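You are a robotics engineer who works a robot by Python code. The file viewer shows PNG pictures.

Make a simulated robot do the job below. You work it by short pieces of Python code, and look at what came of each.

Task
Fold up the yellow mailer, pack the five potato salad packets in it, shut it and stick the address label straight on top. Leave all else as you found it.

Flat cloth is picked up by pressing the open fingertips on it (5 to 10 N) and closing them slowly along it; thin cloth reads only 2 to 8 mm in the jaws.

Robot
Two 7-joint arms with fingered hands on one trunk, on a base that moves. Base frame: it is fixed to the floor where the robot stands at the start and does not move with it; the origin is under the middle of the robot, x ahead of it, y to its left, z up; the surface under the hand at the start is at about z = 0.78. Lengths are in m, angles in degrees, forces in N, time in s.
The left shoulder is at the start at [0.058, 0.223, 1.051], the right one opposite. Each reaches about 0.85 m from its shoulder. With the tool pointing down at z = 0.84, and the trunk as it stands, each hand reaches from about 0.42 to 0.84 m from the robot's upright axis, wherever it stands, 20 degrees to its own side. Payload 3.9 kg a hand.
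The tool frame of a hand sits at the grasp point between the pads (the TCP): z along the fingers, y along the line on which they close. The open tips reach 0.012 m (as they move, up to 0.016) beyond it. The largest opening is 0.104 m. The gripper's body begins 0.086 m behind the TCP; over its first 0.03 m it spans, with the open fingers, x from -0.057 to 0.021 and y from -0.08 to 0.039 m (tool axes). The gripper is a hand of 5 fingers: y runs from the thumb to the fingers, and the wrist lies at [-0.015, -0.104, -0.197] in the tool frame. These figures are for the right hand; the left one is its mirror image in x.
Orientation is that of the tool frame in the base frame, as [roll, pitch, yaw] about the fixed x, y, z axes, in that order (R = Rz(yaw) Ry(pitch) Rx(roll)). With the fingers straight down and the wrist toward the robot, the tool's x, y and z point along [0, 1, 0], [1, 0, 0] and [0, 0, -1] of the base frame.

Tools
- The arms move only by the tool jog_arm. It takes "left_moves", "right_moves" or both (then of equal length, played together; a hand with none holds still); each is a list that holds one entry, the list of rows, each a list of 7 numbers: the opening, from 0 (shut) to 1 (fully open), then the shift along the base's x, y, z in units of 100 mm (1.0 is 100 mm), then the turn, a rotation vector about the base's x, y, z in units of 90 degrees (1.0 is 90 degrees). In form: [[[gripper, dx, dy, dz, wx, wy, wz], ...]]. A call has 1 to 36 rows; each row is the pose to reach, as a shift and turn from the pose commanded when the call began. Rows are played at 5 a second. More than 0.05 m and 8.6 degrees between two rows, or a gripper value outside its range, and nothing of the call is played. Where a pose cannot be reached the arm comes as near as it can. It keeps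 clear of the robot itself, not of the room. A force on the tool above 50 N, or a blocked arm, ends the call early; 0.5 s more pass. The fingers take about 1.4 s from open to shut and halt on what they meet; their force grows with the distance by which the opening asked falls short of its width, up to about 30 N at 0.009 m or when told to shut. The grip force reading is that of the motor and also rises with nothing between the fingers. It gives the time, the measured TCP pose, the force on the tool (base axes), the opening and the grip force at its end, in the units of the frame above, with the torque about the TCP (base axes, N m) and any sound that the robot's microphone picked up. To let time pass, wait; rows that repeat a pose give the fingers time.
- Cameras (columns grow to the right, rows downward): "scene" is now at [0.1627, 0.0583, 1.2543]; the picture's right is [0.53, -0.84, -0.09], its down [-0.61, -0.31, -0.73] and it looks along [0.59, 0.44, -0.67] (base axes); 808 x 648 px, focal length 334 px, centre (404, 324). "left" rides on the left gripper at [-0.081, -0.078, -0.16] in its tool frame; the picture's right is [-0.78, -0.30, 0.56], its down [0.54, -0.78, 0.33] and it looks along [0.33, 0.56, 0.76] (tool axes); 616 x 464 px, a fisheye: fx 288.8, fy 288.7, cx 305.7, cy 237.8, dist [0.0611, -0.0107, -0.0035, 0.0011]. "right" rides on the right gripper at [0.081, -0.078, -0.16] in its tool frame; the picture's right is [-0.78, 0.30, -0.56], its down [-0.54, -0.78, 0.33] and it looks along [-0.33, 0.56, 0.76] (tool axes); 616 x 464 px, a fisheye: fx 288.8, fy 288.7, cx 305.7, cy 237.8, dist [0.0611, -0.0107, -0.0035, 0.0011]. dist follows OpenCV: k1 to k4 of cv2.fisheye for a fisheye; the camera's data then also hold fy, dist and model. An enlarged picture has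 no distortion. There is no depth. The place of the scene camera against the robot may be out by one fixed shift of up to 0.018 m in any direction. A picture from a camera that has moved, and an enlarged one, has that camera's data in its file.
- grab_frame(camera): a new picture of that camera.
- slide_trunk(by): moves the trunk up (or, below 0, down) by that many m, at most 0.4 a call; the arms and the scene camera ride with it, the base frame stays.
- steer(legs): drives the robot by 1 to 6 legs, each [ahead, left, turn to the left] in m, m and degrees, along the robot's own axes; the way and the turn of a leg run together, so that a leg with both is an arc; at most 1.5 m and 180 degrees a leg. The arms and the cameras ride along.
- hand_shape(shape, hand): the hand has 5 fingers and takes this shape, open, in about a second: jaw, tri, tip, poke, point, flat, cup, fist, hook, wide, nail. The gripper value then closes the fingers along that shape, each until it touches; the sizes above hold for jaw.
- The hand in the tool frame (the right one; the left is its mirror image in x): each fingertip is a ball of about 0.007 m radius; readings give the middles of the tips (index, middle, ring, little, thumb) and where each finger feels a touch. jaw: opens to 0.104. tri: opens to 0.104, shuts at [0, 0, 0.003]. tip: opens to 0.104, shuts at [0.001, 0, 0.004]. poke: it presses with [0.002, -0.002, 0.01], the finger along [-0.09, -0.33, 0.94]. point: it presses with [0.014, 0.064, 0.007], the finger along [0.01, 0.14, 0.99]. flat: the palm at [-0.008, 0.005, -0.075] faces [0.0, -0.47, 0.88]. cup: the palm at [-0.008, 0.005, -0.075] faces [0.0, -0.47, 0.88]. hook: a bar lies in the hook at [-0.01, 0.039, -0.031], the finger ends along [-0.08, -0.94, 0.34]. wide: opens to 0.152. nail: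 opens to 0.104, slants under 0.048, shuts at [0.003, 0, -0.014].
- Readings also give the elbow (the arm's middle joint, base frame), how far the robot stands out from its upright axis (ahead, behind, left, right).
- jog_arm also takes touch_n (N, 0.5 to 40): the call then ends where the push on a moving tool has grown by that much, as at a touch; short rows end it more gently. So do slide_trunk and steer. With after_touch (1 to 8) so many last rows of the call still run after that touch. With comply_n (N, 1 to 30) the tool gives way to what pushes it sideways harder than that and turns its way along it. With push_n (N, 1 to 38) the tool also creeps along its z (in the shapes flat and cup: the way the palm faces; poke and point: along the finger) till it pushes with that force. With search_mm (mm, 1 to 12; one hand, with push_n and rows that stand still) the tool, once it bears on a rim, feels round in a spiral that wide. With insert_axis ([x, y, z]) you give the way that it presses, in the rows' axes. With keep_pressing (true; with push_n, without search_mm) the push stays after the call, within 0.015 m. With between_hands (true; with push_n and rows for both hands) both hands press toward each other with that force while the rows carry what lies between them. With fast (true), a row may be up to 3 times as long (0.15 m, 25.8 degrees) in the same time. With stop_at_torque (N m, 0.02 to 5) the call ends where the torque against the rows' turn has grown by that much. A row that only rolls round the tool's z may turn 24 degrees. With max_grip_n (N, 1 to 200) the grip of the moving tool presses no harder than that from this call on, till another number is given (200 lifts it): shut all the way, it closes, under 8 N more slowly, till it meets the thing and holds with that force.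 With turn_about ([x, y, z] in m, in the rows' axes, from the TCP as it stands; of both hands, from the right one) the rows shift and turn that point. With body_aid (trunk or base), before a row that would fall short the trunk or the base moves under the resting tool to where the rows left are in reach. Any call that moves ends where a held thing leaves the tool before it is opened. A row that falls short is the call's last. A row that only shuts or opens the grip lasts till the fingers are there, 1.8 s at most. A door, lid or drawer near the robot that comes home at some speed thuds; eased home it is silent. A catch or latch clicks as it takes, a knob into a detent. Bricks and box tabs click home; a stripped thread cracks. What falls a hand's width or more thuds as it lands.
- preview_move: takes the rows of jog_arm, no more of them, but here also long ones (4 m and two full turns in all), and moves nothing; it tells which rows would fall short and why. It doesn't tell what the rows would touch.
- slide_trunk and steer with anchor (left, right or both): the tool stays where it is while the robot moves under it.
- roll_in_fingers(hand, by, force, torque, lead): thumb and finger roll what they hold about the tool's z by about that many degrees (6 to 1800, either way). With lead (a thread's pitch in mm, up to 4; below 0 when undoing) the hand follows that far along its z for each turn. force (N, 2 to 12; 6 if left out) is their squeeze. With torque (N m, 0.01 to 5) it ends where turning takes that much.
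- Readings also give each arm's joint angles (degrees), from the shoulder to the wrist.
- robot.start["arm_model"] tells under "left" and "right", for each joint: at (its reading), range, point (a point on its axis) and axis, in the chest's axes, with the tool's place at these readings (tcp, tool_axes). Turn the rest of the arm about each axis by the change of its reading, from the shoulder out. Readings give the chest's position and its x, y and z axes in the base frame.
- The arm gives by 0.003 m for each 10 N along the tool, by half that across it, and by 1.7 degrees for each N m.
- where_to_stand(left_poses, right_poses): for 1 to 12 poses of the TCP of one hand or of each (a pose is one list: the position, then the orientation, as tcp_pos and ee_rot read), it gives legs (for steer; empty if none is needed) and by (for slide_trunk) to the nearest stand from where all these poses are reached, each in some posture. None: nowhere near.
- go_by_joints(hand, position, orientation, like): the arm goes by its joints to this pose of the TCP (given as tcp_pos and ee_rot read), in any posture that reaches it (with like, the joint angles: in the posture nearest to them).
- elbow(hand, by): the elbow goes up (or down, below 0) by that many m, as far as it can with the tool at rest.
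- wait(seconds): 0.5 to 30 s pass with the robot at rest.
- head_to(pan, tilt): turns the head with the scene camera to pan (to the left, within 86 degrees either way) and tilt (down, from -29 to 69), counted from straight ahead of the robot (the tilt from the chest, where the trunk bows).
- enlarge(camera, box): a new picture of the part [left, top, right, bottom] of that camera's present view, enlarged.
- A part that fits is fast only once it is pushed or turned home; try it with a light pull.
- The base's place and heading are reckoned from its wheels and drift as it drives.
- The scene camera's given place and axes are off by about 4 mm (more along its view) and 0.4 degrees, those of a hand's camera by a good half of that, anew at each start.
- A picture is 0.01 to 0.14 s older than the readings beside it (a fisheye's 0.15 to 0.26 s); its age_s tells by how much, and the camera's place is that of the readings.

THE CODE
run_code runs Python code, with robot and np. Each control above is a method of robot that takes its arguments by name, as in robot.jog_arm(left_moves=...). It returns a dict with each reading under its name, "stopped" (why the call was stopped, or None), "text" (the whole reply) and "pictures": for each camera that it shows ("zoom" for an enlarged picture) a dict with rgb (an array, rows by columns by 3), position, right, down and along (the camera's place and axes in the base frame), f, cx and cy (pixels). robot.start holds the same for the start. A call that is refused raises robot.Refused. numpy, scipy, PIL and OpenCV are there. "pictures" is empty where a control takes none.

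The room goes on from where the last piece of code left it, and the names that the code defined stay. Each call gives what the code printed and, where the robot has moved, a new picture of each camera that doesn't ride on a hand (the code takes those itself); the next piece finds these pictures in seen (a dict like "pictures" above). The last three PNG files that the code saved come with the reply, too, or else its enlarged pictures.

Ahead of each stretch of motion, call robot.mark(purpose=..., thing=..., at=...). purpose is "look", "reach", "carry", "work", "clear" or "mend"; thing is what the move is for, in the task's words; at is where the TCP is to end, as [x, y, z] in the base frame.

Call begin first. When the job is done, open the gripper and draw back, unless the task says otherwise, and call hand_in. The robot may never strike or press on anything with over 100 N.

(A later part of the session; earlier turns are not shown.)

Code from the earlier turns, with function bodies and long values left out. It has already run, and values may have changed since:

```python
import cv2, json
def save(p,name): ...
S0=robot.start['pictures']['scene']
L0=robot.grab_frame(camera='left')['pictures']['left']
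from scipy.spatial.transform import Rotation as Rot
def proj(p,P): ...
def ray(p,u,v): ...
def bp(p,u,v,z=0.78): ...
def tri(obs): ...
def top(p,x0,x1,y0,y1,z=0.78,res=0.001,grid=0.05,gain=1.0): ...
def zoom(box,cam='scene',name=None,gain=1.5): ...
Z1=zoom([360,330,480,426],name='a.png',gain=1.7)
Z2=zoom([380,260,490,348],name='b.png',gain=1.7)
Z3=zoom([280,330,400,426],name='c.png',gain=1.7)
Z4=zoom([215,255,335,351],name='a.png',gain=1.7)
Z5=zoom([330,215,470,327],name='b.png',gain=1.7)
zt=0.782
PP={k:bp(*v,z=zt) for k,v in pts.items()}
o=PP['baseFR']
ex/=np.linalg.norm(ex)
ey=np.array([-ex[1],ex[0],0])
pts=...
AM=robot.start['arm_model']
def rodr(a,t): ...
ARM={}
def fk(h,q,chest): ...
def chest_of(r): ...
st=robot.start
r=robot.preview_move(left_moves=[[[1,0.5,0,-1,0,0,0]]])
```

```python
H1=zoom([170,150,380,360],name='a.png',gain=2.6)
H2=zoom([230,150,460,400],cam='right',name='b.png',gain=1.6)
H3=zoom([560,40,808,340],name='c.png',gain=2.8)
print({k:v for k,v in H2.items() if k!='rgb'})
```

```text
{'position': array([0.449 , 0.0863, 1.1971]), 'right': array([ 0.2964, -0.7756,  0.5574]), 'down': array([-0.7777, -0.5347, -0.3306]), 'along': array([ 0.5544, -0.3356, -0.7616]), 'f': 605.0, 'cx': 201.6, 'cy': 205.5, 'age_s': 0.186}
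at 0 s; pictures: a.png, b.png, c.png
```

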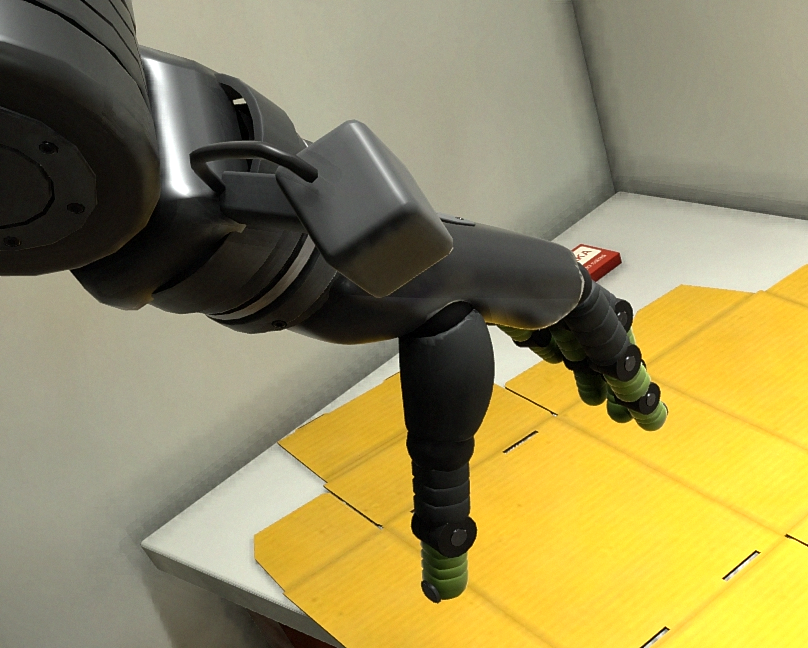

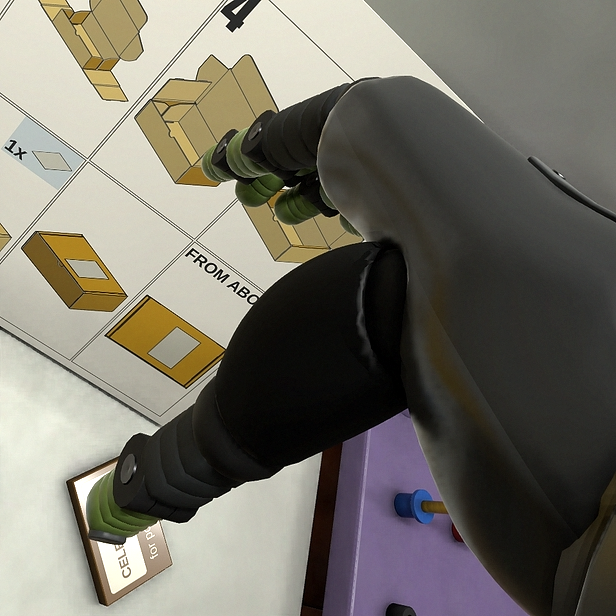

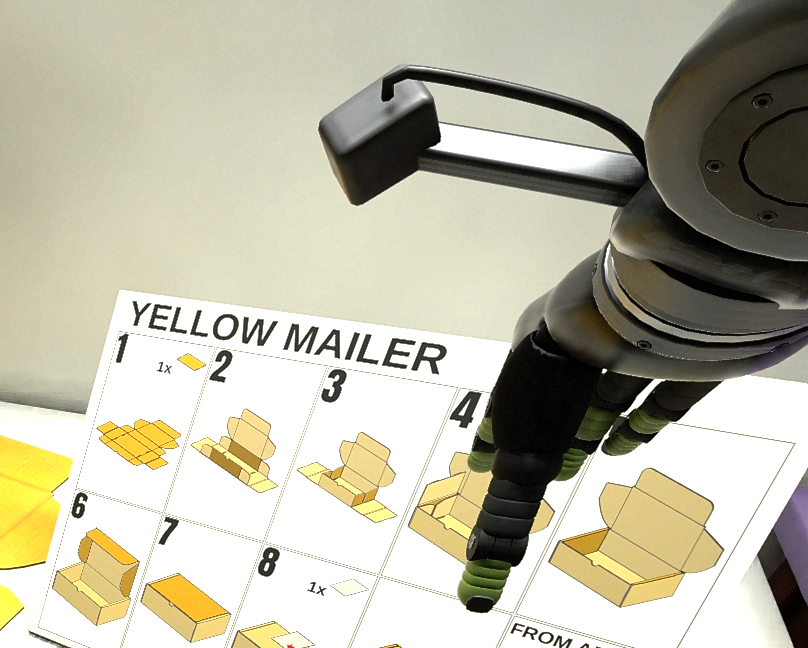

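```python
def pose_of(r,h):
    return np.array(r[h+'_tcp_pos']), Rot.from_euler('xyz',r[h+'_ee_rot'],degrees=True).as_matrix()
def in_tool(p,r,h):
    t,R=pose_of(r,h); M=np.diag([-1,1,1]) if h=='left' else np.eye(3)
    q=dict(p); q['position']=M@R.T@(p['position']-t)
    for k in ('right','down','along'): q[k]=M@R.T@p[k]
    return q
A1=in_tool(H1,st,'left'); A2=in_tool(H2,st,'right'); A3=in_tool(H3,st,'right')
print('thumb IP cap',tri([(A1,457,536),(A2,129,468),(A3,472,545)]))
print('thumb tip',tri([(A1,445,582),(A2,112,515),(A3,481,590)]))
print('thumb nail',tri([(A1,431,591),(A2,108,537),(A3,479,603)]))
print('thumb MCP',tri([(A1,441,445),(A2,235,430),(A3,525,462)]))
print('thumb base',tri([(A1,445,330),(A2,370,320),(A3,556,365)]))
print('idx DIP',tri([(A1,651,399),(A2,222,146)]))
print('idx PIP',tri([(A1,630,364),(A2,255,131)]))
print('idx tip',tri([(A1,651,416),(A2,218,168)]))
print('idx MCP',tri([(A1,565,285),(A2,345,130)]))
print('cam',tri([(A1,365,205),(A3,380,140)]))
for nm,uv in {'fingertips':0}.items():
    print(proj(A1,np.array(st['right_fingertips']))); print(proj(A2,np.array(st['right_fingertips']))); print(proj(A3,np.array(st['right_fingertips'])))
```

```text
thumb IP cap (array([ 0.0097, -0.0463, -0.0093]), [array([-15. ,   0.5]), array([  4.7, -18.8]), array([-9.,  3.])])
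thumb tip (array([ 0.0018, -0.0548,  0.0078]), [array([-19.6,  -4. ]), array([  4.7, -22.1]), array([-14.6,   5.4])])
thumb nail (array([ 0.0003, -0.0604,  0.0093]), [array([-18.1,  -2.1]), array([  3.2, -21.3]), array([-11.2,   3.6])])
thumb MCP (array([ 0.0049, -0.0356, -0.0434]), [array([-17.8,  -3.3]), array([  2.1, -22.9]), array([-11.4,   7. ])])
thumb base (array([ 0.0051, -0.016 , -0.0775]), [array([-12.1,  -0.9]), array([ -8.5, -18.7]), array([-0.4,  2.4])])
idx DIP (array([0.0107, 0.0707, 0.0052]), [array([-0.2,  0.5]), array([ 0.4, -0.6])])
idx PIP (array([ 0.0112,  0.0634, -0.0181]), [array([ 0.6, -1. ]), array([-0.6,  1.2])])
idx tip (array([0.0016, 0.076 , 0.0218]), [array([-1.7,  2.5]), array([ 1.3, -3.1])])
idx MCP (array([ 0.0067,  0.043 , -0.0625]), [array([-1.1,  3.5]), array([ 3.2, -4.2])])
cam (array([ 0.0825, -0.0713, -0.1602]), [array([-2.5, -6.8]), array([-3. ,  5.4])])
[[623.8159 408.9722]
 [596.903  398.4875]
 [565.4205 383.4607]
 [526.2959 339.661 ]
 [406.7615 572.3772]]
[[224.7466 174.5399]
 [258.761  196.1478]
 [296.6119 217.7847]
 [361.1583 225.9318]
 [127.2861 514.0313]]
[[480.2208 458.5064]
 [518.953  464.8572]
 [563.0801 466.6914]
 [623.6923 439.0945]
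 [477.3348 592.8441]]
at 0 s; pictures: none, as the robot has not moved
```

```python
ZL=zoom([300,150,540,390],cam='left',name='a.png',gain=1.6)
ZR=zoom([0,160,240,400],cam='right',name='b.png',gain=1.2)
ZS=zoom([400,300,740,572],name='c.png',gain=1.6)
```

```text
at 0 s; pictures: a.png, b.png, c.png
```

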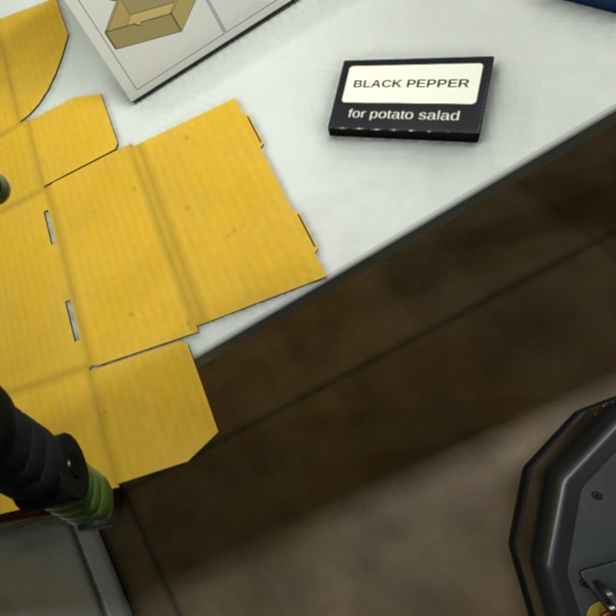

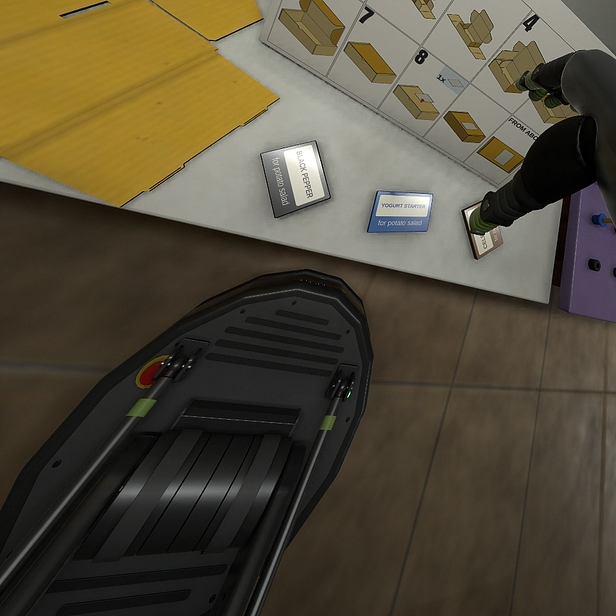

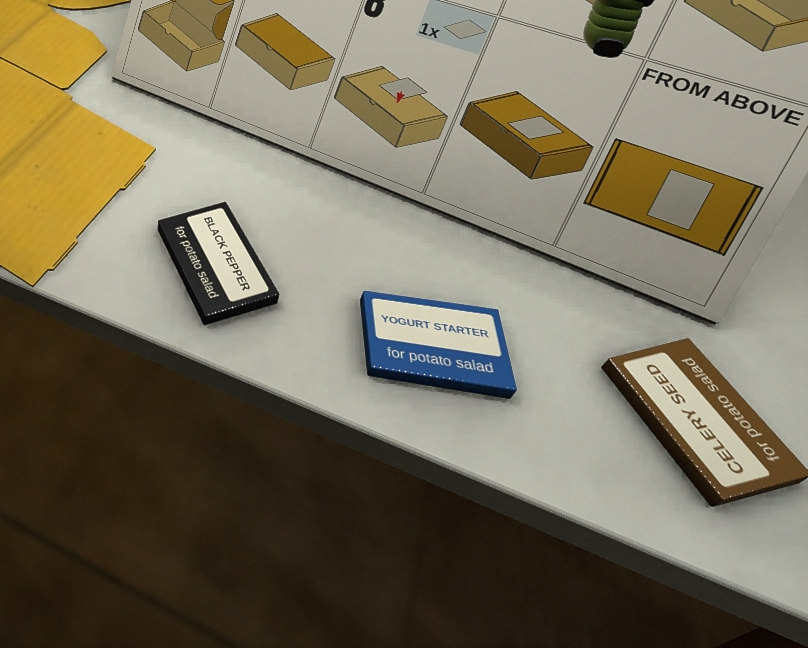

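```python
from scipy.optimize import least_squares
def corr(p,dt,dr):
    # dt: shift in base axes, dr: small rotation in the camera's own axes
    q=dict(p); Rc=np.stack([p['right'],p['down'],p['along']],1); U,_,V=np.linalg.svd(Rc); Rc=U@V
    Rn=Rc@Rot.from_rotvec(dr).as_matrix()
    q['position']=np.asarray(p['position'])+dt; q['right'],q['down'],q['along']=Rn.T
    return q
obs={ # on the sheet's top face
'innerB1':[('s',Z1,711,216),('l',ZL,235,99),('r',ZR,279,98)],
'innerF1':[('s',Z1,361,605),('l',ZL,327,276),('r',ZR,121,207)],
'earB_c':[('s',Z2,478,449),('l',ZL,102,95),('r',ZR,263,18)],
'earB_d':[('s',Z2,357,565),('l',ZL,118,146),('r',ZR,216,40)],
'baseFR':[('s',Z3,408,291),('l',ZL,91,367)],
'baseBR':[('s',Z2,138,467),('l',ZL,45,186)],
'earFR_c':[('s',Z3,419,595),('l',ZL,218,432)],
'earFR_b':[('s',Z3,317,578),('l',ZL,187,461)],
'fwTR':[('s',Z3,177,487),('l',ZL,119,487)],
'outerF':[('s',Z3,627,444),('l',ZL,197,332)]}
obs3={'blk1':[('s',ZS,226,203),('l',ZL,345,60),('r',ZR,316,140)],'blk2':[('s',ZS,278,292),('l',ZL,493,57),('r',ZR,331,197)],
'blu1':[('s',ZS,362,291),('r',ZR,376,191)],'blu2':[('s',ZS,498,309),('r',ZR,433,193)],
'cardTL':[('s',S0,490,174),('l',L0,252,24)]}
tL,RL=pose_of(st,'left'); tR,RR=pose_of(st,'right')
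ftL=tL+np.array(st['left_fingertips'])@RL.T; ftR=tR+np.array(st['right_fingertips'])@RR.T
known=[('s',H1,445,582,ftL[4]),('s',H1,651,416,ftL[0]),('s',H3,481,592,ftR[4]),('s',H3,482,458,ftR[0]),('r',H2,112,518,ftR[4]),('r',H2,218,168,ftR[0])]
names=list(obs); n3=list(obs3)
def res(x):
    C={'s':(x[0:3],x[3:6]),'l':(x[6:9],x[9:12]),'r':(x[12:15],x[15:18])}; z=x[18]; r=[]
    for i,k in enumerate(names):
        P=np.r_[x[19+2*i:21+2*i],z]
        for c,p,u,v in obs[k]: r+=list((proj(corr(p,*C[c]),P)-[u,v])/p['f']/0.0015)
    o_=19+2*len(names)
    for i,k in enumerate(n3):
        P=x[o_+3*i:o_+3*i+3]
        for c,p,u,v in obs3[k]: r+=list((proj(corr(p,*C[c]),P)-[u,v])/p['f']/0.002)
    for c,p,u,v,P in known: r+=list((proj(corr(p,*C[c]),P)-[u,v])/p['f']/0.006)
    r+=list(x[0:3]/0.012)+list(x[3:6]/0.005)+list(x[6:9]/0.002)+list(x[9:12]/0.004)+list(x[12:15]/0.002)+list(x[15:18]/0.004)
    return np.array(r)
x0=np.r_[np.zeros(18),0.782,np.concatenate([bp(*obs[k][0][1:])[:2] for k in names]),np.concatenate([tri([o_[1:] for o_ in obs3[k]])[0] for k in n3])]
sol=least_squares(res,x0); x=sol.x
print(sol.cost, x[:6],x[6:12],x[12:18],x[18]); print(np.round(sol.fun,1))
for i,k in enumerate(names): print(k,x[19+2*i:21+2*i])
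print(x[19+2*len(names):].reshape(-1,3))
CAL={'scene':(x[0:3].copy(),x[3:6].copy()),'left':(x[6:9].copy(),x[9:12].copy()),'right':(x[12:15].copy(),x[15:18].copy())}
```

```text
17.158487120786276 [-0.011   0.0029  0.009   0.0008 -0.0014  0.0059] [ 0.001  -0.      0.0001  0.0023 -0.0041 -0.0011] [ 0.0018 -0.003  -0.0006 -0.0022  0.0012 -0.0021] 0.7786688109371306
[-0.6  0.8  0.3  0.8  0.6 -0.6  0.9  0.6  0.2  0.7 -0.1 -0.5 -0.2  0.2 -1.1 -0.1  0.2  0.6 -0.3 -0.2  0.  -2.4 -0.8  0.4  1.1 -0.2 -0.3  0.7  0.7
 -0.2 -0.1  0.5 -0.2  0.3 -0.1 -0.2 -0.3 -0.4  0.3 -0.  -0.6  0.2  0.1 -0.3 -0.7 -0.5  0.4 -0.3  0.3 -1.  -0.   0.6  0.2  0.4  1.   0.6 -0.3 -0.3
 -0.6 -0.2 -0.7 -0.1  0.5  0.2 -0.1 -0.   0.1  0.  -0.1 -0.3  0.2  0.1 -0.  -0.8  0.  -0.2 -0.2  0.2 -0.   0.9  1.  -0.7 -0.1  1.  -0.9  0.2  0.8
  0.2 -0.3  1.2  0.5 -0.   0.1  0.6 -1.  -0.3  0.9 -1.5 -0.3 -0.6  0.3 -0.5]
innerB1 [0.5373 0.2204]
innerF1 [0.3869 0.2427]
earB_c [0.6227 0.3059]
earB_d [0.5658 0.3147]
baseFR [0.4064 0.4157]
baseBR [0.5732 0.391 ]
earFR_c [0.3313 0.3505]
earFR_b [0.323  0.3773]
fwTR [0.325  0.4291]
outerF [0.3935 0.3315]
[[ 0.5079  0.1521  0.7884]
 [ 0.4548  0.0962  0.7881]
 [ 0.4806  0.0523  0.7885]
 [ 0.5087 -0.0229  0.7865]
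 [ 0.7427  0.2749  1.0453]]
at 0 s; pictures: none, as the robot has not moved
```

```python
HEAD0=st['robot x, y, heading'][2]
def fix(p,cam,r=None):
    dt,dr=CAL[cam]
    if cam=='scene':
        hd=(r or LAST)['robot x, y, heading'][2]-HEAD0
        return corr(p,Rot.from_euler('z',hd,degrees=True).apply(dt),dr)
    R0_=pose_of(st,cam)[1]; R1_=pose_of(r or LAST,cam)[1]
    return corr(p,R1_@R0_.T@dt,dr)
LAST=st
A1=in_tool(fix(H1,'scene'),st,'left'); A2=in_tool(fix(H2,'right'),st,'right'); A3=in_tool(fix(H3,'scene'),st,'right')
print('thumb IP cap',tri([(A1,457,536),(A2,129,468),(A3,472,545)]))
print('thumb tip',tri([(A1,445,582),(A2,112,515),(A3,481,590)]))
print('thumb nail',tri([(A1,431,591),(A2,108,537),(A3,479,603)]))
print('thumb MCP',tri([(A1,441,445),(A2,235,430),(A3,525,462)]))
print('thumb base',tri([(A1,445,330),(A2,370,320),(A3,556,365)]))
print('idx DIP',tri([(A1,651,399),(A2,222,146)]))
print('idx PIP',tri([(A1,630,364),(A2,255,131)]))
print('idx tip',tri([(A1,651,416),(A2,218,168)]))
print('idx MCP',tri([(A1,565,285),(A2,345,130)]))
print('cam',tri([(A1,365,205),(A3,380,140)]))
def Rz(a): return Rot.from_euler('z',a,degrees=True).as_matrix()
def Ry(a): return Rot.from_euler('y',a,degrees=True).as_matrix()
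def Rx(a): return Rot.from_euler('x',a,degrees=True).as_matrix()
RD=np.array([[0,1,0],[1,0,0],[0,0,-1.]])
def ori(yaw=0,pitch=0,roll=0):
    # pitch>0: fingers point forward (along the hand's heading); roll>0: fingers point to the left
    return Rz(yaw)@Rx(roll)@Ry(-pitch)@RD
def eul(R): return [float(v) for v in Rot.from_matrix(R).as_euler('xyz',degrees=True)]
def jac(h,q,chest):
    p,R,P,A=fk(h,q,chest); return p,R,P,np.vstack([np.cross(A,p-P).T,A.T])
def ik(h,p,R,q0,chest,qpref=None,it=100,wn=0.1):
    q=np.array(q0,float); lo,hi=ARM[h]['rng'].T
    for i in range(it):
        pp,RR_,P,J=jac(h,q,chest); e=np.r_[p-pp,0.3*Rot.from_matrix(R@RR_.T).as_rotvec()]
        J=J.copy(); J[3:]*=0.3
        Ji=J.T@np.linalg.inv(J@J.T+1e-4*np.eye(6)); dq=Ji@e
        if qpref is not None and i<it-15: dq+=(np.eye(7)-Ji@J)@(wn*(qpref-q))
        m=np.abs(dq).max()
        if m>0.3: dq*=0.3/m
        q=np.clip(q+dq,lo+0.01,hi-0.01)
        if np.linalg.norm(e)<1e-5 and (qpref is None or m<1e-4): break
    return q,np.linalg.norm(e)
def margin(h,q):
    lo,hi=ARM[h]['rng'].T; return np.degrees(np.minimum(q-lo,hi-q).min())
def chest_at(x,y,hd,dz=0):
    c=chest_of(st); R=Rz(hd-HEAD0); o0=np.r_[st['robot x, y, heading'][:2],0]
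    return (R@(c[0]-o0)+[x,y,dz],R@c[1])
def sols(h,p,R,chest,n=40,seed=0):
    rs=np.random.RandomState(seed); lo,hi=ARM[h]['rng'].T; out=[]
    for i in range(n):
        q,e=ik(h,np.array(p),R,lo+(hi-lo)*(0.15+0.7*rs.rand(7)),chest,it=60)
        if e<1e-3: out.append(q)
    return out
ch=chest_at(-0.03,0.26,18,0.15)
for h,p,R in [('left',[0.54,0.58,0.79],ori(-20)),('right',[0.34,0.45,0.79],ori(30,55))]:
    ss=sols(h,p,R,ch); ss.sort(key=lambda q:(q[4]>0,q[1]))
    for q in ss[::2]: print(h,np.round(np.degrees(q)),round(margin(h,q)),fk(h,q,ch)[2][3])
```

```text
thumb IP cap (array([ 0.0089, -0.0518, -0.0162]), [array([3.5, 0.1]), array([0.1, 4.9]), array([ 1.3, -0.6])])
thumb tip (array([ 0.0004, -0.0598,  0.0019]), [array([-0.3, -4.3]), array([0.3, 1. ]), array([-3.3,  2.6])])
thumb nail (array([-0.0012, -0.0652,  0.0036]), [array([ 1.8, -2.3]), array([-1.5,  2.8]), array([0.3, 1. ])])
thumb MCP (array([ 0.0051, -0.0418, -0.0511]), [array([ 0.7, -2.6]), array([3.4, 2.6]), array([-3.6,  2.4])])
thumb base (array([ 0.0072, -0.0247, -0.0863]), [array([3.9, 2.4]), array([2.1, 5.6]), array([ 2. , -2.6])])
idx DIP (array([ 0.0154,  0.0535, -0.0125]), [array([ 1.5, -2.6]), array([-1.6,  3.4])])
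idx PIP (array([ 0.0177,  0.0443, -0.0365]), [array([ 1.6, -3.3]), array([-2.4,  4.3])])
idx tip (array([0.0067, 0.0589, 0.0035]), [array([ 0.7, -1. ]), array([-0.5,  1.3])])
idx MCP (array([ 0.02  ,  0.0182, -0.0831]), [array([-1.1,  3.4]), array([ 3.6, -4.9])])
cam (array([ 0.0841, -0.0848, -0.1704]), [array([-0.2, -0.5]), array([-0.2,  0.4])])
left [ 52. -22.  37.  65.  -7. -74. -62.] 1 [0.2017 0.452  0.9859]
left [  46.   -6.    5.   65. -163.   73.  138.] 1 [0.1644 0.5277 0.9493]
left [101. -22. 143.  65. 113.  43.  72.] 1 [0.2842 0.4797 1.1938]
left [ 46.  -9.  10.  65.  12. -74. -45.] 14 [0.1701 0.5118 0.9523]
left [ 46.  -2.  -1.  65.  21. -71. -38.] 21 [0.1587 0.5452 0.9478]
left [ 47.   7. -15.  65.  32. -67. -29.] 30 [0.1488 0.5881 0.9531]
left [ 48.   9. -20.  65.  35. -66. -26.] 32 [0.1469 0.6011 0.957 ]
left [ 51.  16. -33.  65.  44. -61. -20.] 39 [0.1444 0.6343 0.973 ]
left [ 56.  21. -47.  65.  52. -55. -13.] 44 [0.1462 0.6648 0.9971]
left [ 70.  28. -77.  65.  69. -41.  -3.] 51 [0.1616 0.7032 1.0576]
right [-19. -22. -19.  92. -13.  21. -17.] 1 [-0.066   0.1514  0.9278]
right [-18. -21. -21.  92.  -6.  21. -22.] 2 [-0.0622  0.1442  0.9235]
right [  -7.   -3.  -41.   92. -122.  -31.  111.] 20 [0.0102 0.0687 0.8836]
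right [  -3.    2.  -47.   92. -112.  -37.  105.] 25 [0.0388 0.0531 0.8775]
right [ 17.  13. -74.  92. -86. -62. 100.] 36 [0.157  0.0297 0.8799]
right [ 27.  15. -87.  92. -77. -72. 102.] 38 [0.2071 0.0372 0.8928]
right [-15. -13. -29.  92.  25.  22. -46.] 10 [-0.0394  0.1114  0.9048]
right [-14. -12. -30.  92.  31.  23. -51.] 11 [-0.0326  0.1038  0.9007]
right [-10.  -6. -37.  92.  50.  28. -64.] 17 [-0.0065  0.0805  0.8889]
right [ -4.   1. -46.  92.  67.  36. -74.] 24 [0.0337 0.0556 0.8784]
right [ 18.  13. -75.  92.  95.  62. -80.] 36 [0.1611 0.0299 0.8807]
right [ 28.  15. -88.  92. 103.  73. -78.] 38 [0.212  0.0386 0.8945]
at 0 s; pictures: none, as the robot has not moved
```

```python
from scipy.spatial.transform import Slerp
from matplotlib.path import Path as MPath
```

```text
Traceback (most recent call last):
  File "code14", line 3, in <module>
    from matplotlib.path import Path as MPath
ModuleNotFoundError: No module named 'matplotlib'
at 0 s; pictures: none, as the robot has not moved
```

```python
from scipy.spatial.transform import Slerp
ZT=0.778   # table top (to be refined by touch)
# ---------- sheet model (box frame: origin at the base's middle, x to the back, y to the left) ----------
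G=dict(W=0.1672,L=0.2535,H=0.082,lid=0.160,lw=0.2365,tuck=0.079,sp=0.007,inn=0.083)
def T(R=np.eye(3),t=(0,0,0)):
    M=np.eye(4); M[:3,:3]=R; M[:3,3]=t; return M
def hinge(pt,phi,ang):
    # child frame: origin pt, x outward (phi in the parent's plane), folded up by ang
    return T(Rz(phi)@Ry(-ang),[pt[0],pt[1],0])
def panels(b):
    W,L,H=G['W'],G['L'],G['H']; g=lambda k:b.get(k,0.)
    B=T(Rz(b['yaw'])@Ry(g('pitch'))@Rx(g('roll')),[b['x'],b['y'],b.get('z',ZT+0.001)]); P={}
    rect=lambda l,w:[(0,-w/2),(l,-w/2),(l,w/2),(0,w/2)]
    P['base']=(B,[(-W/2,-L/2),(W/2,-L/2),(W/2,L/2),(-W/2,L/2)])
    Lw=L-0.002
    for nm,sx in (('F',-1),('B',1)):
        Tw=B@hinge((sx*W/2,0),0 if sx>0 else 180,g(nm)); P[nm]=(Tw,rect(H,Lw))
        for sd,sy in (('L',1),('R',-1)):
            s=sy*sx   # side in the wall's own frame
            Te=Tw@hinge((0,s*Lw/2),90*s,g(nm+sd))
            P[nm+sd]=(Te,[(u,-s*v) for u,v in [(0,0.002),(0.073,0.002),(0.0775,0.006),(0.0775,0.063),(0.052,0.076),(0,0.080)]])
    Tl=P['B'][0]@hinge((H,0),0,g('lid')); P['lid']=(Tl,rect(G['lid'],G['lw']))
    tw=G['lw']/2-0.005; tk=G['tuck']
    P['tuck']=(Tl@hinge((G['lid'],0),0,g('tuck')),[(0,-tw),(tk-0.018,-tw),(tk-0.005,-tw+0.005),(tk,-tw+0.018),(tk,tw-0.018),(tk-0.005,tw-0.005),(tk-0.018,tw),(0,tw)])
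    for sd,s in (('L',1),('R',-1)):
        P['w'+sd]=(Tl@hinge((0,s*G['lw']/2),90*s,g('w'+sd)),[(u,-s*v) for u,v in [(0,0.002),(0.026,0.010),(0.042,0.024),(0.062,0.050),(0.074,0.072),(0.074,0.128),(0,0.155)]])
        To=B@hinge((0,s*L/2),90*s,g('o'+sd)); P['o'+sd]=(To,rect(H+0.001,W-0.001))
        Ts=To@hinge((H+0.001,0),0,g('s'+sd)); P['s'+sd]=(Ts,rect(G['sp'],W-0.008))
        P['i'+sd]=(Ts@hinge((G['sp'],0),0,g('i'+sd)),[(0,-W/2+0.004),(G['inn'],-W/2+0.007),(G['inn'],W/2-0.007),(0,W/2-0.004)])
    return P
def pw(P,k,u,v,w=0): return (P[k][0]@[u,v,w,1])[:3]
def corners(P,k): return np.array([pw(P,k,*c) for c in P[k][1]])
def overlay(p,b,gain=1.5,extra=None,scale=1):
    im=np.clip(p['rgb'].astype(float)*gain,0,255).astype(np.uint8).copy(); P=panels(b)
    if scale!=1: im=cv2.resize(im,None,fx=scale,fy=scale,interpolation=cv2.INTER_CUBIC)
    for k in P:
        c=corners(P,k); c=np.vstack([c,c[:1]])
        pts=np.vstack([np.linspace(c[i],c[i+1],6) for i in range(len(c)-1)]); uv=(proj(p,pts)+0.5)*scale-0.5
        if np.abs(uv).max()<8000: cv2.polylines(im,[np.round(uv*16).astype(np.int32)],False,(0,60,255),1,cv2.LINE_AA,4)
    if extra is not None:
        for uv in (proj(p,np.array(extra))+0.5)*scale-0.5:
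            if np.abs(uv).max()<8000: cv2.circle(im,(int(uv[0]),int(uv[1])),3,(255,0,0),1)
    return im
def pdist(Tm,poly,X):
    Y=(X-Tm[:3,3])@Tm[:3,:3]; c=np.array(poly); d=np.full(len(Y),1e9); ins=np.zeros(len(Y),bool)
    for i in range(len(c)):
        a=c[i]; e=c[(i+1)%len(c)]-a; t=np.clip((Y[:,:2]-a)@e/(e@e),0,1)
        d=np.minimum(d,np.linalg.norm(Y[:,:2]-a-t[:,None]*e,axis=1))
        b_=a+e
        if abs(e[1])>1e-12: ins^=((a[1]>Y[:,1])!=(b_[1]>Y[:,1]))&(Y[:,0]<a[0]+(Y[:,1]-a[1])*e[0]/e[1])
    d[ins]=0; return np.hypot(d,Y[:,2])
# ---------- hand model (spheres in the right hand's tool frame) ----------
def caps(a,b,ra,rb):
    a=np.array(a,float);b=np.array(b,float); n=max(2,int(np.linalg.norm(b-a)/(0.6*min(ra,rb)))+1)
    return np.c_[np.linspace(a,b,n),np.linspace(ra,rb,n)]
JO=np.array([[0.0064,0.059,0.003],[-0.011,0.059,0.004],[-0.028,0.06,0],[-0.043,0.057,-0.019],[0,-0.06,0.002]])
JS=np.array([[0.006,0.007,0.004],[-0.011,0.007,0.004],[-0.027,0.008,0],[-0.042,0.01,-0.012],[0,-0.008,0.003]])
MCP=np.array([[0.010,0.014,-0.078],[-0.010,0.016,-0.078],[-0.029,0.012,-0.080],[-0.047,0.003,-0.084]])
def hand_parts(g,tips=None):
    tips=JS+(JO-JS)*g if tips is None else np.array(tips); parts={}
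    for i,nm in enumerate(['idx','mid','ring','lit']):
        tp=tips[i]; dip=tp+[0.001,-0.005*g+0.006*(1-g),-0.016]; pip=tp+[0.003,-0.014*g+0.016*(1-g),-0.039]
        if i==3: pip=tp+[0,-0.02*g+0.012*(1-g),-0.032]
        parts[nm]=np.vstack([caps(tp,dip,0.007,0.008),caps(dip,pip,0.008,0.009),caps(pip,MCP[i],0.009,0.011)])
    tp=tips[4]; ip=tp+[0,0.008*g-0.010*(1-g),-0.018]; mp=np.array([0.003,-0.042+0.006*(1-g),-0.05])
    parts['thumb']=np.vstack([caps(tp,ip,0.007,0.010),caps(ip,mp,0.0095,0.011),caps(mp,[0.005,-0.027,-0.088],0.013,0.016)])
    parts['palm']=np.vstack([caps([xx,0.008,-0.088],[xx*0.6-0.006,-0.045,-0.122],0.014,0.022) for xx in (0.008,-0.01,-0.028,-0.044)])
    parts['wrist']=np.vstack([caps([-0.015,-0.053,-0.129],[-0.015,-0.08,-0.165],0.034,0.036),caps([-0.015,-0.09,-0.178],[-0.015,-0.1044,-0.197],0.045,0.052)])
    parts['cam']=np.vstack([[[0.084,-0.085,-0.170,0.022]],caps([0.07,-0.08,-0.167],[0.02,-0.072,-0.155],0.009,0.009)])
    return parts
def hand_world(h,p,R,g,tips=None):
    out={}
    for k,S in hand_parts(g,tips).items():
        S=S.copy()
        if h=='left': S[:,0]*=-1
        S[:,:3]=S[:,:3]@R.T+p; out[k]=S
    return out
def tipsw(h,p,R,g):
    t=JS+(JO-JS)*g
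    if h=='left': t=t*[-1,1,1]
    return t@R.T+p
def arm_world(h,q,ch):
    P=fk(h,q,ch)[2]
    return {'upper':caps(P[1],P[3],0.065,0.06),'fore':caps(P[3],P[5],0.06,0.048)}
ROOM=dict(card=[np.array([0.594,0.287,0.78]),np.array([0.566,-0.135,0.78]),np.array([0.743,0.276,1.045])],wall=(0.825,0.076),edge=(0.403,-0.066))
def clear(parts,b=None,skip=()):
    out=[]; c0,c1,c2=ROOM['card']; e1=c1-c0; l1=np.linalg.norm(e1); e1=e1/l1; e2=c2-c0; e2=e2-(e2@e1)*e1; l2=np.linalg.norm(e2); e2/=l2
    Tc=T(np.stack([e1,e2,np.cross(e1,e2)],1),c0); P=panels(b) if b else {}
    for k,S in parts.items():
        X=S[:,:3]; r=S[:,3]
        out.append(((ROOM['wall'][0]+ROOM['wall'][1]*X[:,0]-X[:,1]-r).min(),k,'wall'))
        dx=np.maximum(0,ROOM['edge'][0]+ROOM['edge'][1]*X[:,1]-X[:,0]); dz=np.maximum(X[:,2]-ZT,np.minimum(0,0*dx)); dz=np.maximum(dz,ZT-0.025-X[:,2])
        out.append(((np.hypot(dx,dz)-r).min(),k,'table'))
        out.append(((pdist(Tc,[(0,0),(l1,0),(l1,l2),(0,l2)],X)-r-0.004).min(),k,'card'))
        for n_,(Tm,poly) in P.items(): out.append(((pdist(Tm,poly,X)-r-0.001).min(),k,n_))
    out=[o_ for o_ in out if o_[2] not in skip and (o_[1],o_[2]) not in skip]; out.sort(); return out
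def between(A,B):
    best=(9,'','')
    for k,S in A.items():
        for j,U in B.items():
            d=(np.linalg.norm(S[:,None,:3]-U[None,:,:3],axis=2)-S[:,None,3]-U[None,:,3]).min()
            if d<best[0]: best=(d,k,j)
    return best
fmt=lambda c,n=3:' '.join('%s/%s:%.0f'%(k,j,d*1000) for d,k,j in c[:n])
# fit the sheet's pose
fF=np.array([0.4064,0.4157]); fB=np.array([0.5732,0.391]); FL=bp(fix(Z4,'scene'),357,446,0.7787)[:2]; BL=bp(fix(Z4,'scene'),738,200,0.7787)[:2]
c=(fF+fB+FL+BL)/4; print(c,np.linalg.norm(FL-fF),np.linalg.norm(BL-fB),np.linalg.norm(BL-FL),np.degrees(np.arctan2(*(FL+BL-fF-fB)[::-1]))-90)
BOX=dict(x=c[0],y=c[1],yaw=-8.3)
Zw=fix(zoom([200,215,490,447]),'scene'); save(overlay(Zw,BOX),'a.png'); save(overlay(fix(L0,'left'),BOX,1.1,scale=2),'b.png')
```

```text
[0.5091 0.53  ] 0.25652782351930364 0.25590536484433063 0.1689637344960397 -8.679201735399289
at 0 s; pictures: a.png, b.png
```

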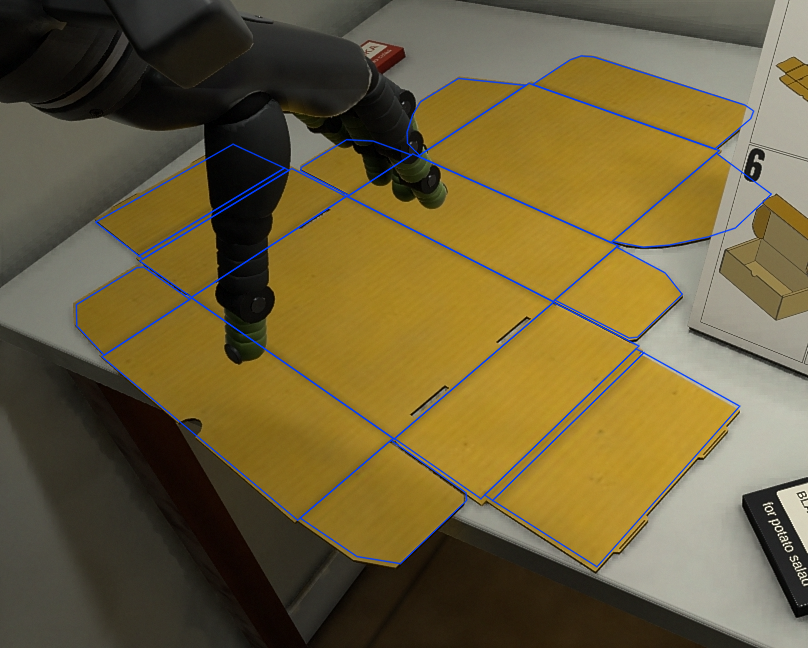

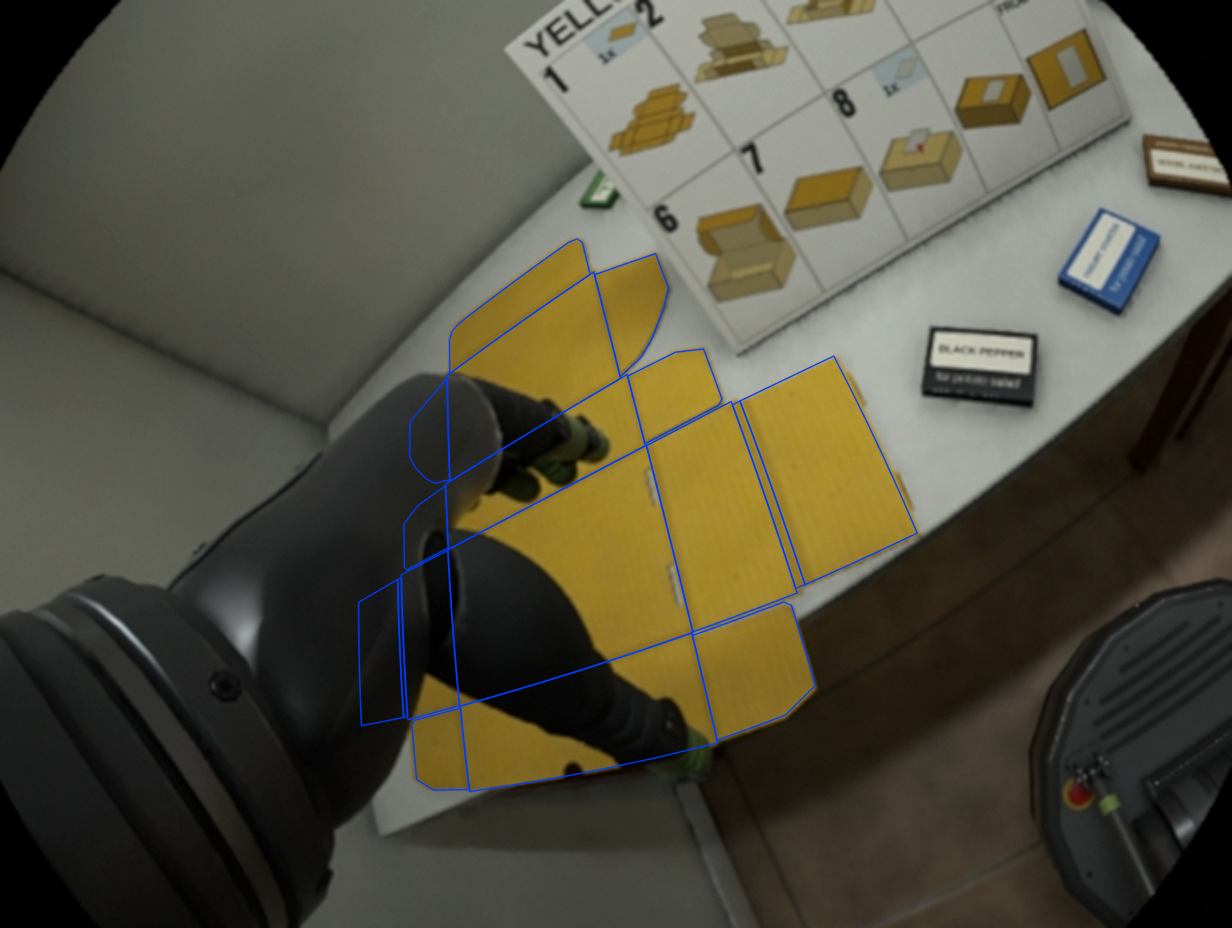

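```python
BOX=dict(x=0.5088,y=0.5295,yaw=-8.4); G['L']=0.2545; G['W']=0.168
def B2W(b,v): return np.array([b['x'],b['y'],b.get('z',ZT+0.001)])+Rz(b['yaw'])@np.array(v,float)
def W2B(b,v): return (np.array(v)-[b['x'],b['y'],b.get('z',ZT+0.001)])@Rz(b['yaw'])
def tcp_for(h,pt,R,g,f=4):
    return np.array(pt)-tipsw(h,np.zeros(3),R,g)[f]
def slerp(Ra,Rb,t): return Rot.from_rotvec(t*Rot.from_matrix(Rb@Ra.T).as_rotvec()).as_matrix()@Ra
def ang(Ra,Rb): return np.degrees(np.linalg.norm(Rot.from_matrix(Rb@Ra.T).as_rotvec()))
def sim(h,poses,q0,ch,boxes=None,other=None,every=1,skip=(),qpref=None):
    q=np.array(q0); Q=[]
    for i,(p,R,g) in enumerate(poses):
        q,e=ik(h,p,R,q,ch,qpref=qpref,it=40,wn=0.02); Q.append(q)
        if i%every==0 or i==len(poses)-1:
            b=boxes[i] if isinstance(boxes,list) else boxes
            parts={**hand_world(h,p,R,g),**arm_world(h,q,ch)}; s=''
            if other is not None:
                ot=other[i] if isinstance(other,list) else other
                d=between(parts,ot); s=' | other %s/%s:%.0f'%(d[1],d[2],d[0]*1000)
            print(i,np.round(p,3),'e%.0f'%(e*1000),np.round(np.degrees(q)).astype(int),'m%.0f'%margin(h,q),'|',fmt(clear(parts,b,skip),4)+s)
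    return Q
QN={'left':np.radians([46,8,-15,65,30,-67,-29]),'right':np.radians([46,8,-15,65,-30,67,29])}
def front_pose(th,g=0.6,r=0.062,yb=-0.09,off=0.008):
    t=np.radians(th); pt=B2W(BOX,[-G['W']/2-r*np.cos(t)-off*np.sin(t),yb,r*np.sin(t)-off*np.cos(t)])
    R=slerp(ori(40,55),ori(25,0),np.clip(th/120,0,1))
    return tcp_for('right',pt,R,g),R,g
for dz in (0.0,0.1):
    ch=chest_at(-0.04,0.27,0,dz)
    Rh=ori(-40,0); ph=B2W(BOX,[0.035,0.075,0.012])
    ql=sim('left',[(ph,Rh,0.3)],QN['left'],ch,BOX)[0]
    oth={**hand_world('left',ph,Rh,0.3),**arm_world('left',ql,ch)}
    ths=range(0,131,10)
    sim('right',[front_pose(t) for t in ths],np.radians([18,13,-75,92,60,50,-60]),ch,[dict(BOX,F=t) for t in ths],oth,every=2)
```

```text
0 [0.554 0.599 0.791] e0 [ 50  28  -1  81  51 -93 -36] m22 | mid/base:0 idx/base:0 thumb/base:1 mid/table:2
0 [0.367 0.475 0.804] e0 [  22    2  -64  110  136   35 -129] m25 | thumb/F:-10 thumb/FR:9 thumb/table:14 wrist/FR:42 | other cam/upper:111
2 [0.373 0.477 0.822] e0 [  29   -2  -65  113  150   52 -138] m14 | thumb/F:-10 thumb/FR:11 thumb/table:18 idx/F:47 | other cam/upper:80
4 [0.385 0.477 0.838] e0 [  34   -7  -62  112  161   67 -144] m3 | thumb/F:-10 thumb/FR:15 thumb/table:30 idx/F:46 | other cam/upper:67
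6 [0.404 0.476 0.849] e1 [  31  -19  -51  108  163   75 -160] m1 | thumb/F:-6 thumb/FR:19 thumb/table:44 idx/F:44 | other cam/upper:74
8 [0.426 0.473 0.853] e41 [  37  -22  -45  101  163   85 -163] m1 | thumb/F:-3 thumb/FR:23 idx/F:40 mid/F:49 | other idx/cam:83
10 [0.45 0.47 0.85] e96 [  44  -22  -39   93  163   92 -164] m1 | thumb/F:0 thumb/FR:26 idx/F:36 mid/F:46 | other palm/cam:82
12 [0.472 0.466 0.839] e140 [  51  -22  -33   82  163   97 -164] m1 | thumb/F:0 thumb/FR:29 idx/F:34 mid/F:43 | other cam/cam:78
13 [0.481 0.464 0.834] e141 [  51  -22  -32   80  163   95 -165] m1 | thumb/F:-0 thumb/FR:29 idx/F:32 mid/F:42 | other cam/cam:72
0 [0.554 0.599 0.791] e0 [ 42  27  -2  74  51 -81 -44] m34 | mid/base:0 idx/base:0 thumb/base:1 mid/table:2
0 [0.367 0.475 0.804] e0 [  11   -1  -56   94  102   17 -102] m22 | thumb/F:-10 thumb/FR:9 thumb/table:14 wrist/FR:42 | other idx/cam:137
2 [0.373 0.477 0.822] e0 [  19    0  -63  100  136   34 -128] m23 | thumb/F:-10 thumb/FR:11 thumb/table:18 idx/F:47 | other cam/upper:114
4 [0.385 0.477 0.838] e0 [  26   -3  -63  103  151   50 -137] m13 | thumb/F:-10 thumb/FR:15 thumb/table:30 idx/F:46 | other cam/upper:90
6 [0.404 0.476 0.849] e0 [  32   -7  -61  101  162   62 -143] m2 | thumb/F:-6 thumb/FR:19 thumb/table:44 idx/F:44 | other cam/upper:82
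8 [0.426 0.473 0.853] e1 [  27  -19  -47   96  163   69 -160] m1 | thumb/F:-3 thumb/FR:23 idx/F:40 mid/F:49 | other idx/cam:83
10 [0.45 0.47 0.85] e36 [  34  -22  -41   87  163   77 -163] m1 | thumb/F:0 thumb/FR:26 idx/F:36 mid/F:46 | other palm/cam:82
12 [0.472 0.466 0.839] e90 [  41  -22  -36   76  163   82 -163] m1 | thumb/F:0 thumb/FR:29 idx/F:34 mid/F:43 | other cam/cam:78
13 [0.481 0.464 0.834] e93 [  42  -22  -34   74  163   81 -164] m1 | thumb/F:-0 thumb/FR:29 idx/F:32 mid/F:42 | other cam/cam:72
at 0 s; pictures: none, as the robot has not moved
```

```python
QN={h:np.radians([40,10,-30,80,20,-65,-10]) for h in ('left','right')}
def front_pose(th,g=0.5,r=0.066,yb=-0.09,off=0.008):
    t=np.radians(th); pt=B2W(BOX,[-G['W']/2-r*np.cos(t)-off*np.sin(t),yb,r*np.sin(t)-off*np.cos(t)])
    R=slerp(ori(30,60),ori(25,0),np.clip(th/120,0,1))
    return tcp_for('right',pt,R,g),R,g
ch=chest_at(-0.04,0.27,0,0.1)
ql=sim('left',[(ph,Rh,0.3)],QN['left'],ch,BOX)[0]
oth={**hand_world('left',ph,Rh,0.3),**arm_world('left',ql,ch)}
ths=range(0,131,10)
Q=sim('right',[front_pose(t) for t in ths],np.radians([18,13,-75,92,-86,-62,100]),ch,[dict(BOX,F=t) for t in ths],oth,every=2)
print([np.round(fk('right',q,ch)[2][[3,5]],2).tolist() for q in Q[::4]])
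ch0=chest_at(-0.002,0,-0.3,0.1)
def jpath(h,qa,qb,ch,n=8,other=None):
    for t in np.linspace(0,1,n+1):
        q=qa+(qb-qa)*t; p,R,P,A=fk(h,q,ch); parts={**hand_world(h,p,R,1),**arm_world(h,q,ch)}
        print('%.2f'%t,np.round(p,3),np.round(P[3],2),fmt(clear(parts),2), '' if other is None else between(parts,other))
pL=np.array([0.55,0.31,0.93]); RLr=ori(-35,0); qLr,e=ik('left',pL,RLr,QN['left'],ch0,qpref=np.radians([40,5,-10,80,20,-65,-30])); print(np.degrees(qLr),e)
jpath('left',np.radians(st['left_joint angles']),qLr,ch0)
pR=np.array([0.37,0.17,0.88]); RRr=ori(35,50); qRr,e=ik('right',pR,RRr,Q[0],ch0); print(np.degrees(qRr),e)
jpath('right',np.radians(st['right_joint angles']),qRr,ch0,other={**hand_world('left',pL,RLr,1),**arm_world('left',qLr,ch0)})
```

```text
0 [0.554 0.599 0.791] e0 [ 44  34 -14  74  60 -74 -39] m41 | mid/base:0 idx/base:0 thumb/base:1 mid/table:2
0 [0.36  0.47  0.802] e0 [ 25   3 -80  89 -84 -50  98] m26 | thumb/F:-11 thumb/FR:11 thumb/table:18 mid/F:41 | other idx/cam:150
2 [0.366 0.472 0.822] e0 [ 24   1 -74  98 -63 -49  74] m24 | thumb/F:-9 thumb/FR:14 thumb/table:22 idx/F:42 | other idx/cam:131
4 [0.379 0.472 0.839] e0 [ 27  -2 -70 102 -42 -56  56] m21 | thumb/F:-7 thumb/FR:17 thumb/table:33 idx/F:41 | other cam/upper:103
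6 [0.398 0.471 0.851] e0 [ 32  -6 -66 102 -26 -66  46] m17 | thumb/F:-4 thumb/FR:20 idx/F:38 mid/F:47 | other cam/upper:92
8 [0.421 0.469 0.857] e0 [ 38 -11 -60  97 -14 -74  39] m12 | thumb/F:-0 thumb/FR:23 idx/F:34 mid/F:43 | other idx/cam:87
10 [0.446 0.467 0.854] e0 [ 44 -15 -54  89  -5 -80  34] m8 | thumb/F:0 thumb/FR:26 idx/F:31 mid/F:40 | other idx/cam:84
12 [0.469 0.463 0.843] e0 [ 50 -19 -49  76   2 -84  30] m4 | thumb/F:-0 thumb/FR:29 idx/F:29 mid/F:38 | other cam/cam:83
13 [0.479 0.462 0.837] e0 [ 51 -19 -48  74   2 -82  30] m4 | thumb/F:-0 idx/F:27 thumb/FR:29 mid/F:37 | other cam/cam:76
[[[0.11, 0.05, 0.84], [0.17, 0.35, 0.81]], [[0.13, 0.08, 0.84], [0.2, 0.36, 0.92]], [[0.18, 0.13, 0.87], [0.28, 0.38, 1.01]], [[0.23, 0.17, 0.93], [0.38, 0.41, 1.04]]]
[  46.2066   23.4267    7.0933   97.5586   44.1907 -104.9783  -27.3786] 8.574355076711376e-08
0.00 [0.359 0.342 1.105] [0.08 0.55 1.15] fore/wall:220 upper/wall:220 
0.12 [0.386 0.363 1.101] [0.09 0.55 1.11] fore/wall:225 upper/wall:225 
0.25 [0.411 0.381 1.089] [0.11 0.54 1.07] fore/wall:236 upper/wall:236 
0.38 [0.436 0.394 1.07 ] [0.13 0.52 1.03] idx/card:240 mid/card:245 
0.50 [0.461 0.398 1.045] [0.16 0.5  1.  ] idx/card:211 mid/card:216 
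0.62 [0.486 0.393 1.015] [0.18 0.47 0.97] idx/card:175 mid/card:180 
0.75 [0.509 0.376 0.985] [0.21 0.44 0.95] idx/card:134 mid/card:138 
0.88 [0.531 0.348 0.956] [0.23 0.4  0.93] mid/card:91 idx/card:92 
1.00 [0.55 0.31 0.93] [0.25 0.36 0.92] ring/card:46 mid/card:51 
[ 24.7082   8.4668 -74.7077 116.0601 -49.3748 -50.8828  59.6776] 6.212501112792863e-06
0.00 [0.526 0.003 1.139] [ 0.38 -0.28  1.2 ] mid/card:154 ring/card:155 (np.float64(0.2475046861211652), 'cam', 'cam')
0.12 [0.487 0.101 1.072] [ 0.38 -0.28  1.14] ring/card:152 mid/card:155 (np.float64(0.16023883986892926), 'thumb', 'cam')
0.25 [0.427 0.179 1.049] [ 0.38 -0.27  1.09] lit/card:202 ring/card:202 (np.float64(0.09813517050054033), 'thumb', 'cam')
0.38 [0.382 0.225 1.06 ] [ 0.36 -0.27  1.03] fore/table:198 upper/table:198 (np.float64(0.06987306233394275), 'idx', 'fore')
0.50 [0.368 0.242 1.079] [ 0.33 -0.27  0.98] fore/table:157 upper/table:157 (np.float64(0.032667605932226416), 'idx', 'fore')
0.62 [0.382 0.236 1.076] [ 0.3  -0.26  0.93] fore/table:135 upper/table:135 (np.float64(0.03209349464387761), 'idx', 'fore')
0.75 [0.401 0.218 1.037] [ 0.25 -0.26  0.89] cam/table:120 fore/table:141 (np.float64(0.04490463921128226), 'idx', 'fore')
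0.88 [0.402 0.195 0.966] [ 0.2  -0.26  0.86] thumb/table:135 fore/table:167 (np.float64(0.07578658067306523), 'idx', 'fore')
1.00 [0.37 0.17 0.88] [ 0.15 -0.25  0.84] thumb/table:70 mid/table:138 (np.float64(0.10761977465047477), 'cam', 'upper')
at 0 s; pictures: none, as the robot has not moved
```

```python
def show(r,keys=('tcp_pos','ee_rot','contact_force','opening','grasp_force','joint angles','elbow'),hands=('left','right')):
    global LAST
    if 'left_tcp_pos' in r: LAST=r
    print('t',r.get('time'),'stopped:',r['stopped'])
    for h in hands: print(' ',h,*['%s %s'%(k[:7],r.get(h+'_'+k)) for k in keys])
    known=('time','left_','right_','trunk travel','robot x','stands out','chest','head pan')
    for l in r['text'].split('\n'):
        if not l.startswith(known) or 'touch' in l or 'mean' in l: print('  >',l)
robot.mark(purpose='reach',thing='yellow mailer',at=[0.49,0.60,0.93])
r=robot.slide_trunk(by=0.10); show(r); print(r['chest position'],r['chest axes'])
ch0=chest_of(r)
pL=np.array([0.53,0.31,0.93]); qLr,e=ik('left',pL,RLr,qLr,ch0); print(np.degrees(qLr),e)
r=robot.go_by_joints(hand='left',position=pL.tolist(),orientation=eul(RLr),like=np.degrees(qLr).tolist()); show(r)
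pR=np.array([0.36,0.10,0.86]); RRr=ori(32,52); qRr,e=ik('right',pR,RRr,qRr,chest_of(r)); print(np.degrees(qRr),e)
jpath('right',np.radians(r['right_joint angles']),qRr,chest_of(r),other={**hand_world('left',pL,RLr,1),**arm_world('left',np.radians(r['left_joint angles']),chest_of(r))})
```

```text
t 1.8 stopped: None
  left tcp_pos [0.3605, 0.3433, 1.1036] ee_rot [-179.9, 0.3, 90.0] contact [0.0, -0.8, 0.1] opening 0.1037 grasp_f 0.0 joint a [18.4, 104.5, 9.4, 129.9, 92.5, -71.6, 43.4] elbow [0.0206, 0.5381, 1.2459]
  right tcp_pos [0.5287, 0.0059, 1.1365] ee_rot [179.8, 0.1, 90.1] contact [0.5, -0.7, -0.1] opening 0.1036 grasp_f 0.0 joint a [110.8, 15.5, -81.4, 87.5, -108.8, 92.2, -109.7] elbow [0.3297, -0.2911, 1.2573]
[-0.0132, 0.0024, 1.1596] [[0.9986, -0.0001, -0.0527], [0.0, 1.0, -0.0018], [0.0527, 0.0018, 0.9986]]
[  40.3822   22.8103    6.3556   94.5255   43.1122 -103.0371  -28.8111] 1.452947630476826e-07
t 5.5 stopped: None
  left tcp_pos [0.5288, 0.311, 0.9303] ee_rot [179.9, 0.1, 55.2] contact [-0.7, -0.5, -0.4] opening 0.1037 grasp_f 0.0 joint a [40.3, 35.9, -6.8, 94.9, 56.3, -92.4, -19.2] elbow [0.2016, 0.4115, 0.96]
  right tcp_pos [0.5274, 0.0044, 1.1376] ee_rot [179.9, 0.2, 90.1] contact [-0.1, 0.2, -0.6] opening 0.1036 grasp_f 0.1 joint a [110.6, 15.4, -81.5, 87.6, -108.9, 92.3, -109.5] elbow [0.3286, -0.2926, 1.2598]
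[ 16.4736  20.4472 -72.2174 117.9381 -57.3669 -46.0423  72.4458] 1.2700023046868827e-06
0.00 [0.527 0.003 1.139] [ 0.33 -0.29  1.26] mid/card:153 ring/card:154 (np.float64(0.24853757676269236), 'cam', 'cam')
0.12 [0.492 0.09  1.065] [ 0.34 -0.29  1.2 ] ring/card:145 mid/card:147 (np.float64(0.16837421585593554), 'thumb', 'cam')
0.25 [0.443 0.159 1.034] [ 0.34 -0.3   1.13] idx/card:180 mid/card:183 (np.float64(0.10285158068578579), 'thumb', 'cam')
0.38 [0.406 0.199 1.031] [ 0.33 -0.3   1.07] lit/table:177 ring/table:181 (np.float64(0.07366470841533487), 'thumb', 'cam')
0.50 [0.392 0.21  1.034] [ 0.3  -0.3   1.01] cam/card:180 idx/table:190 (np.float64(0.07678173323913365), 'thumb', 'cam')
0.62 [0.395 0.198 1.021] [ 0.27 -0.31  0.95] cam/table:115 fore/table:171 (np.float64(0.08788301272106142), 'ring', 'cam')
0.75 [0.399 0.172 0.984] [ 0.22 -0.31  0.91] cam/table:111 wrist/table:155 (np.float64(0.0866208574668299), 'ring', 'cam')
0.88 [0.39  0.138 0.927] [ 0.17 -0.32  0.88] thumb/table:97 wrist/table:158 (np.float64(0.14169656832143304), 'ring', 'cam')
1.00 [0.36 0.1  0.86] [ 0.11 -0.32  0.86] thumb/table:68 mid/table:119 (np.float64(0.21194360439338122), 'cam', 'upper')
at 6 s; pictures: scene
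```

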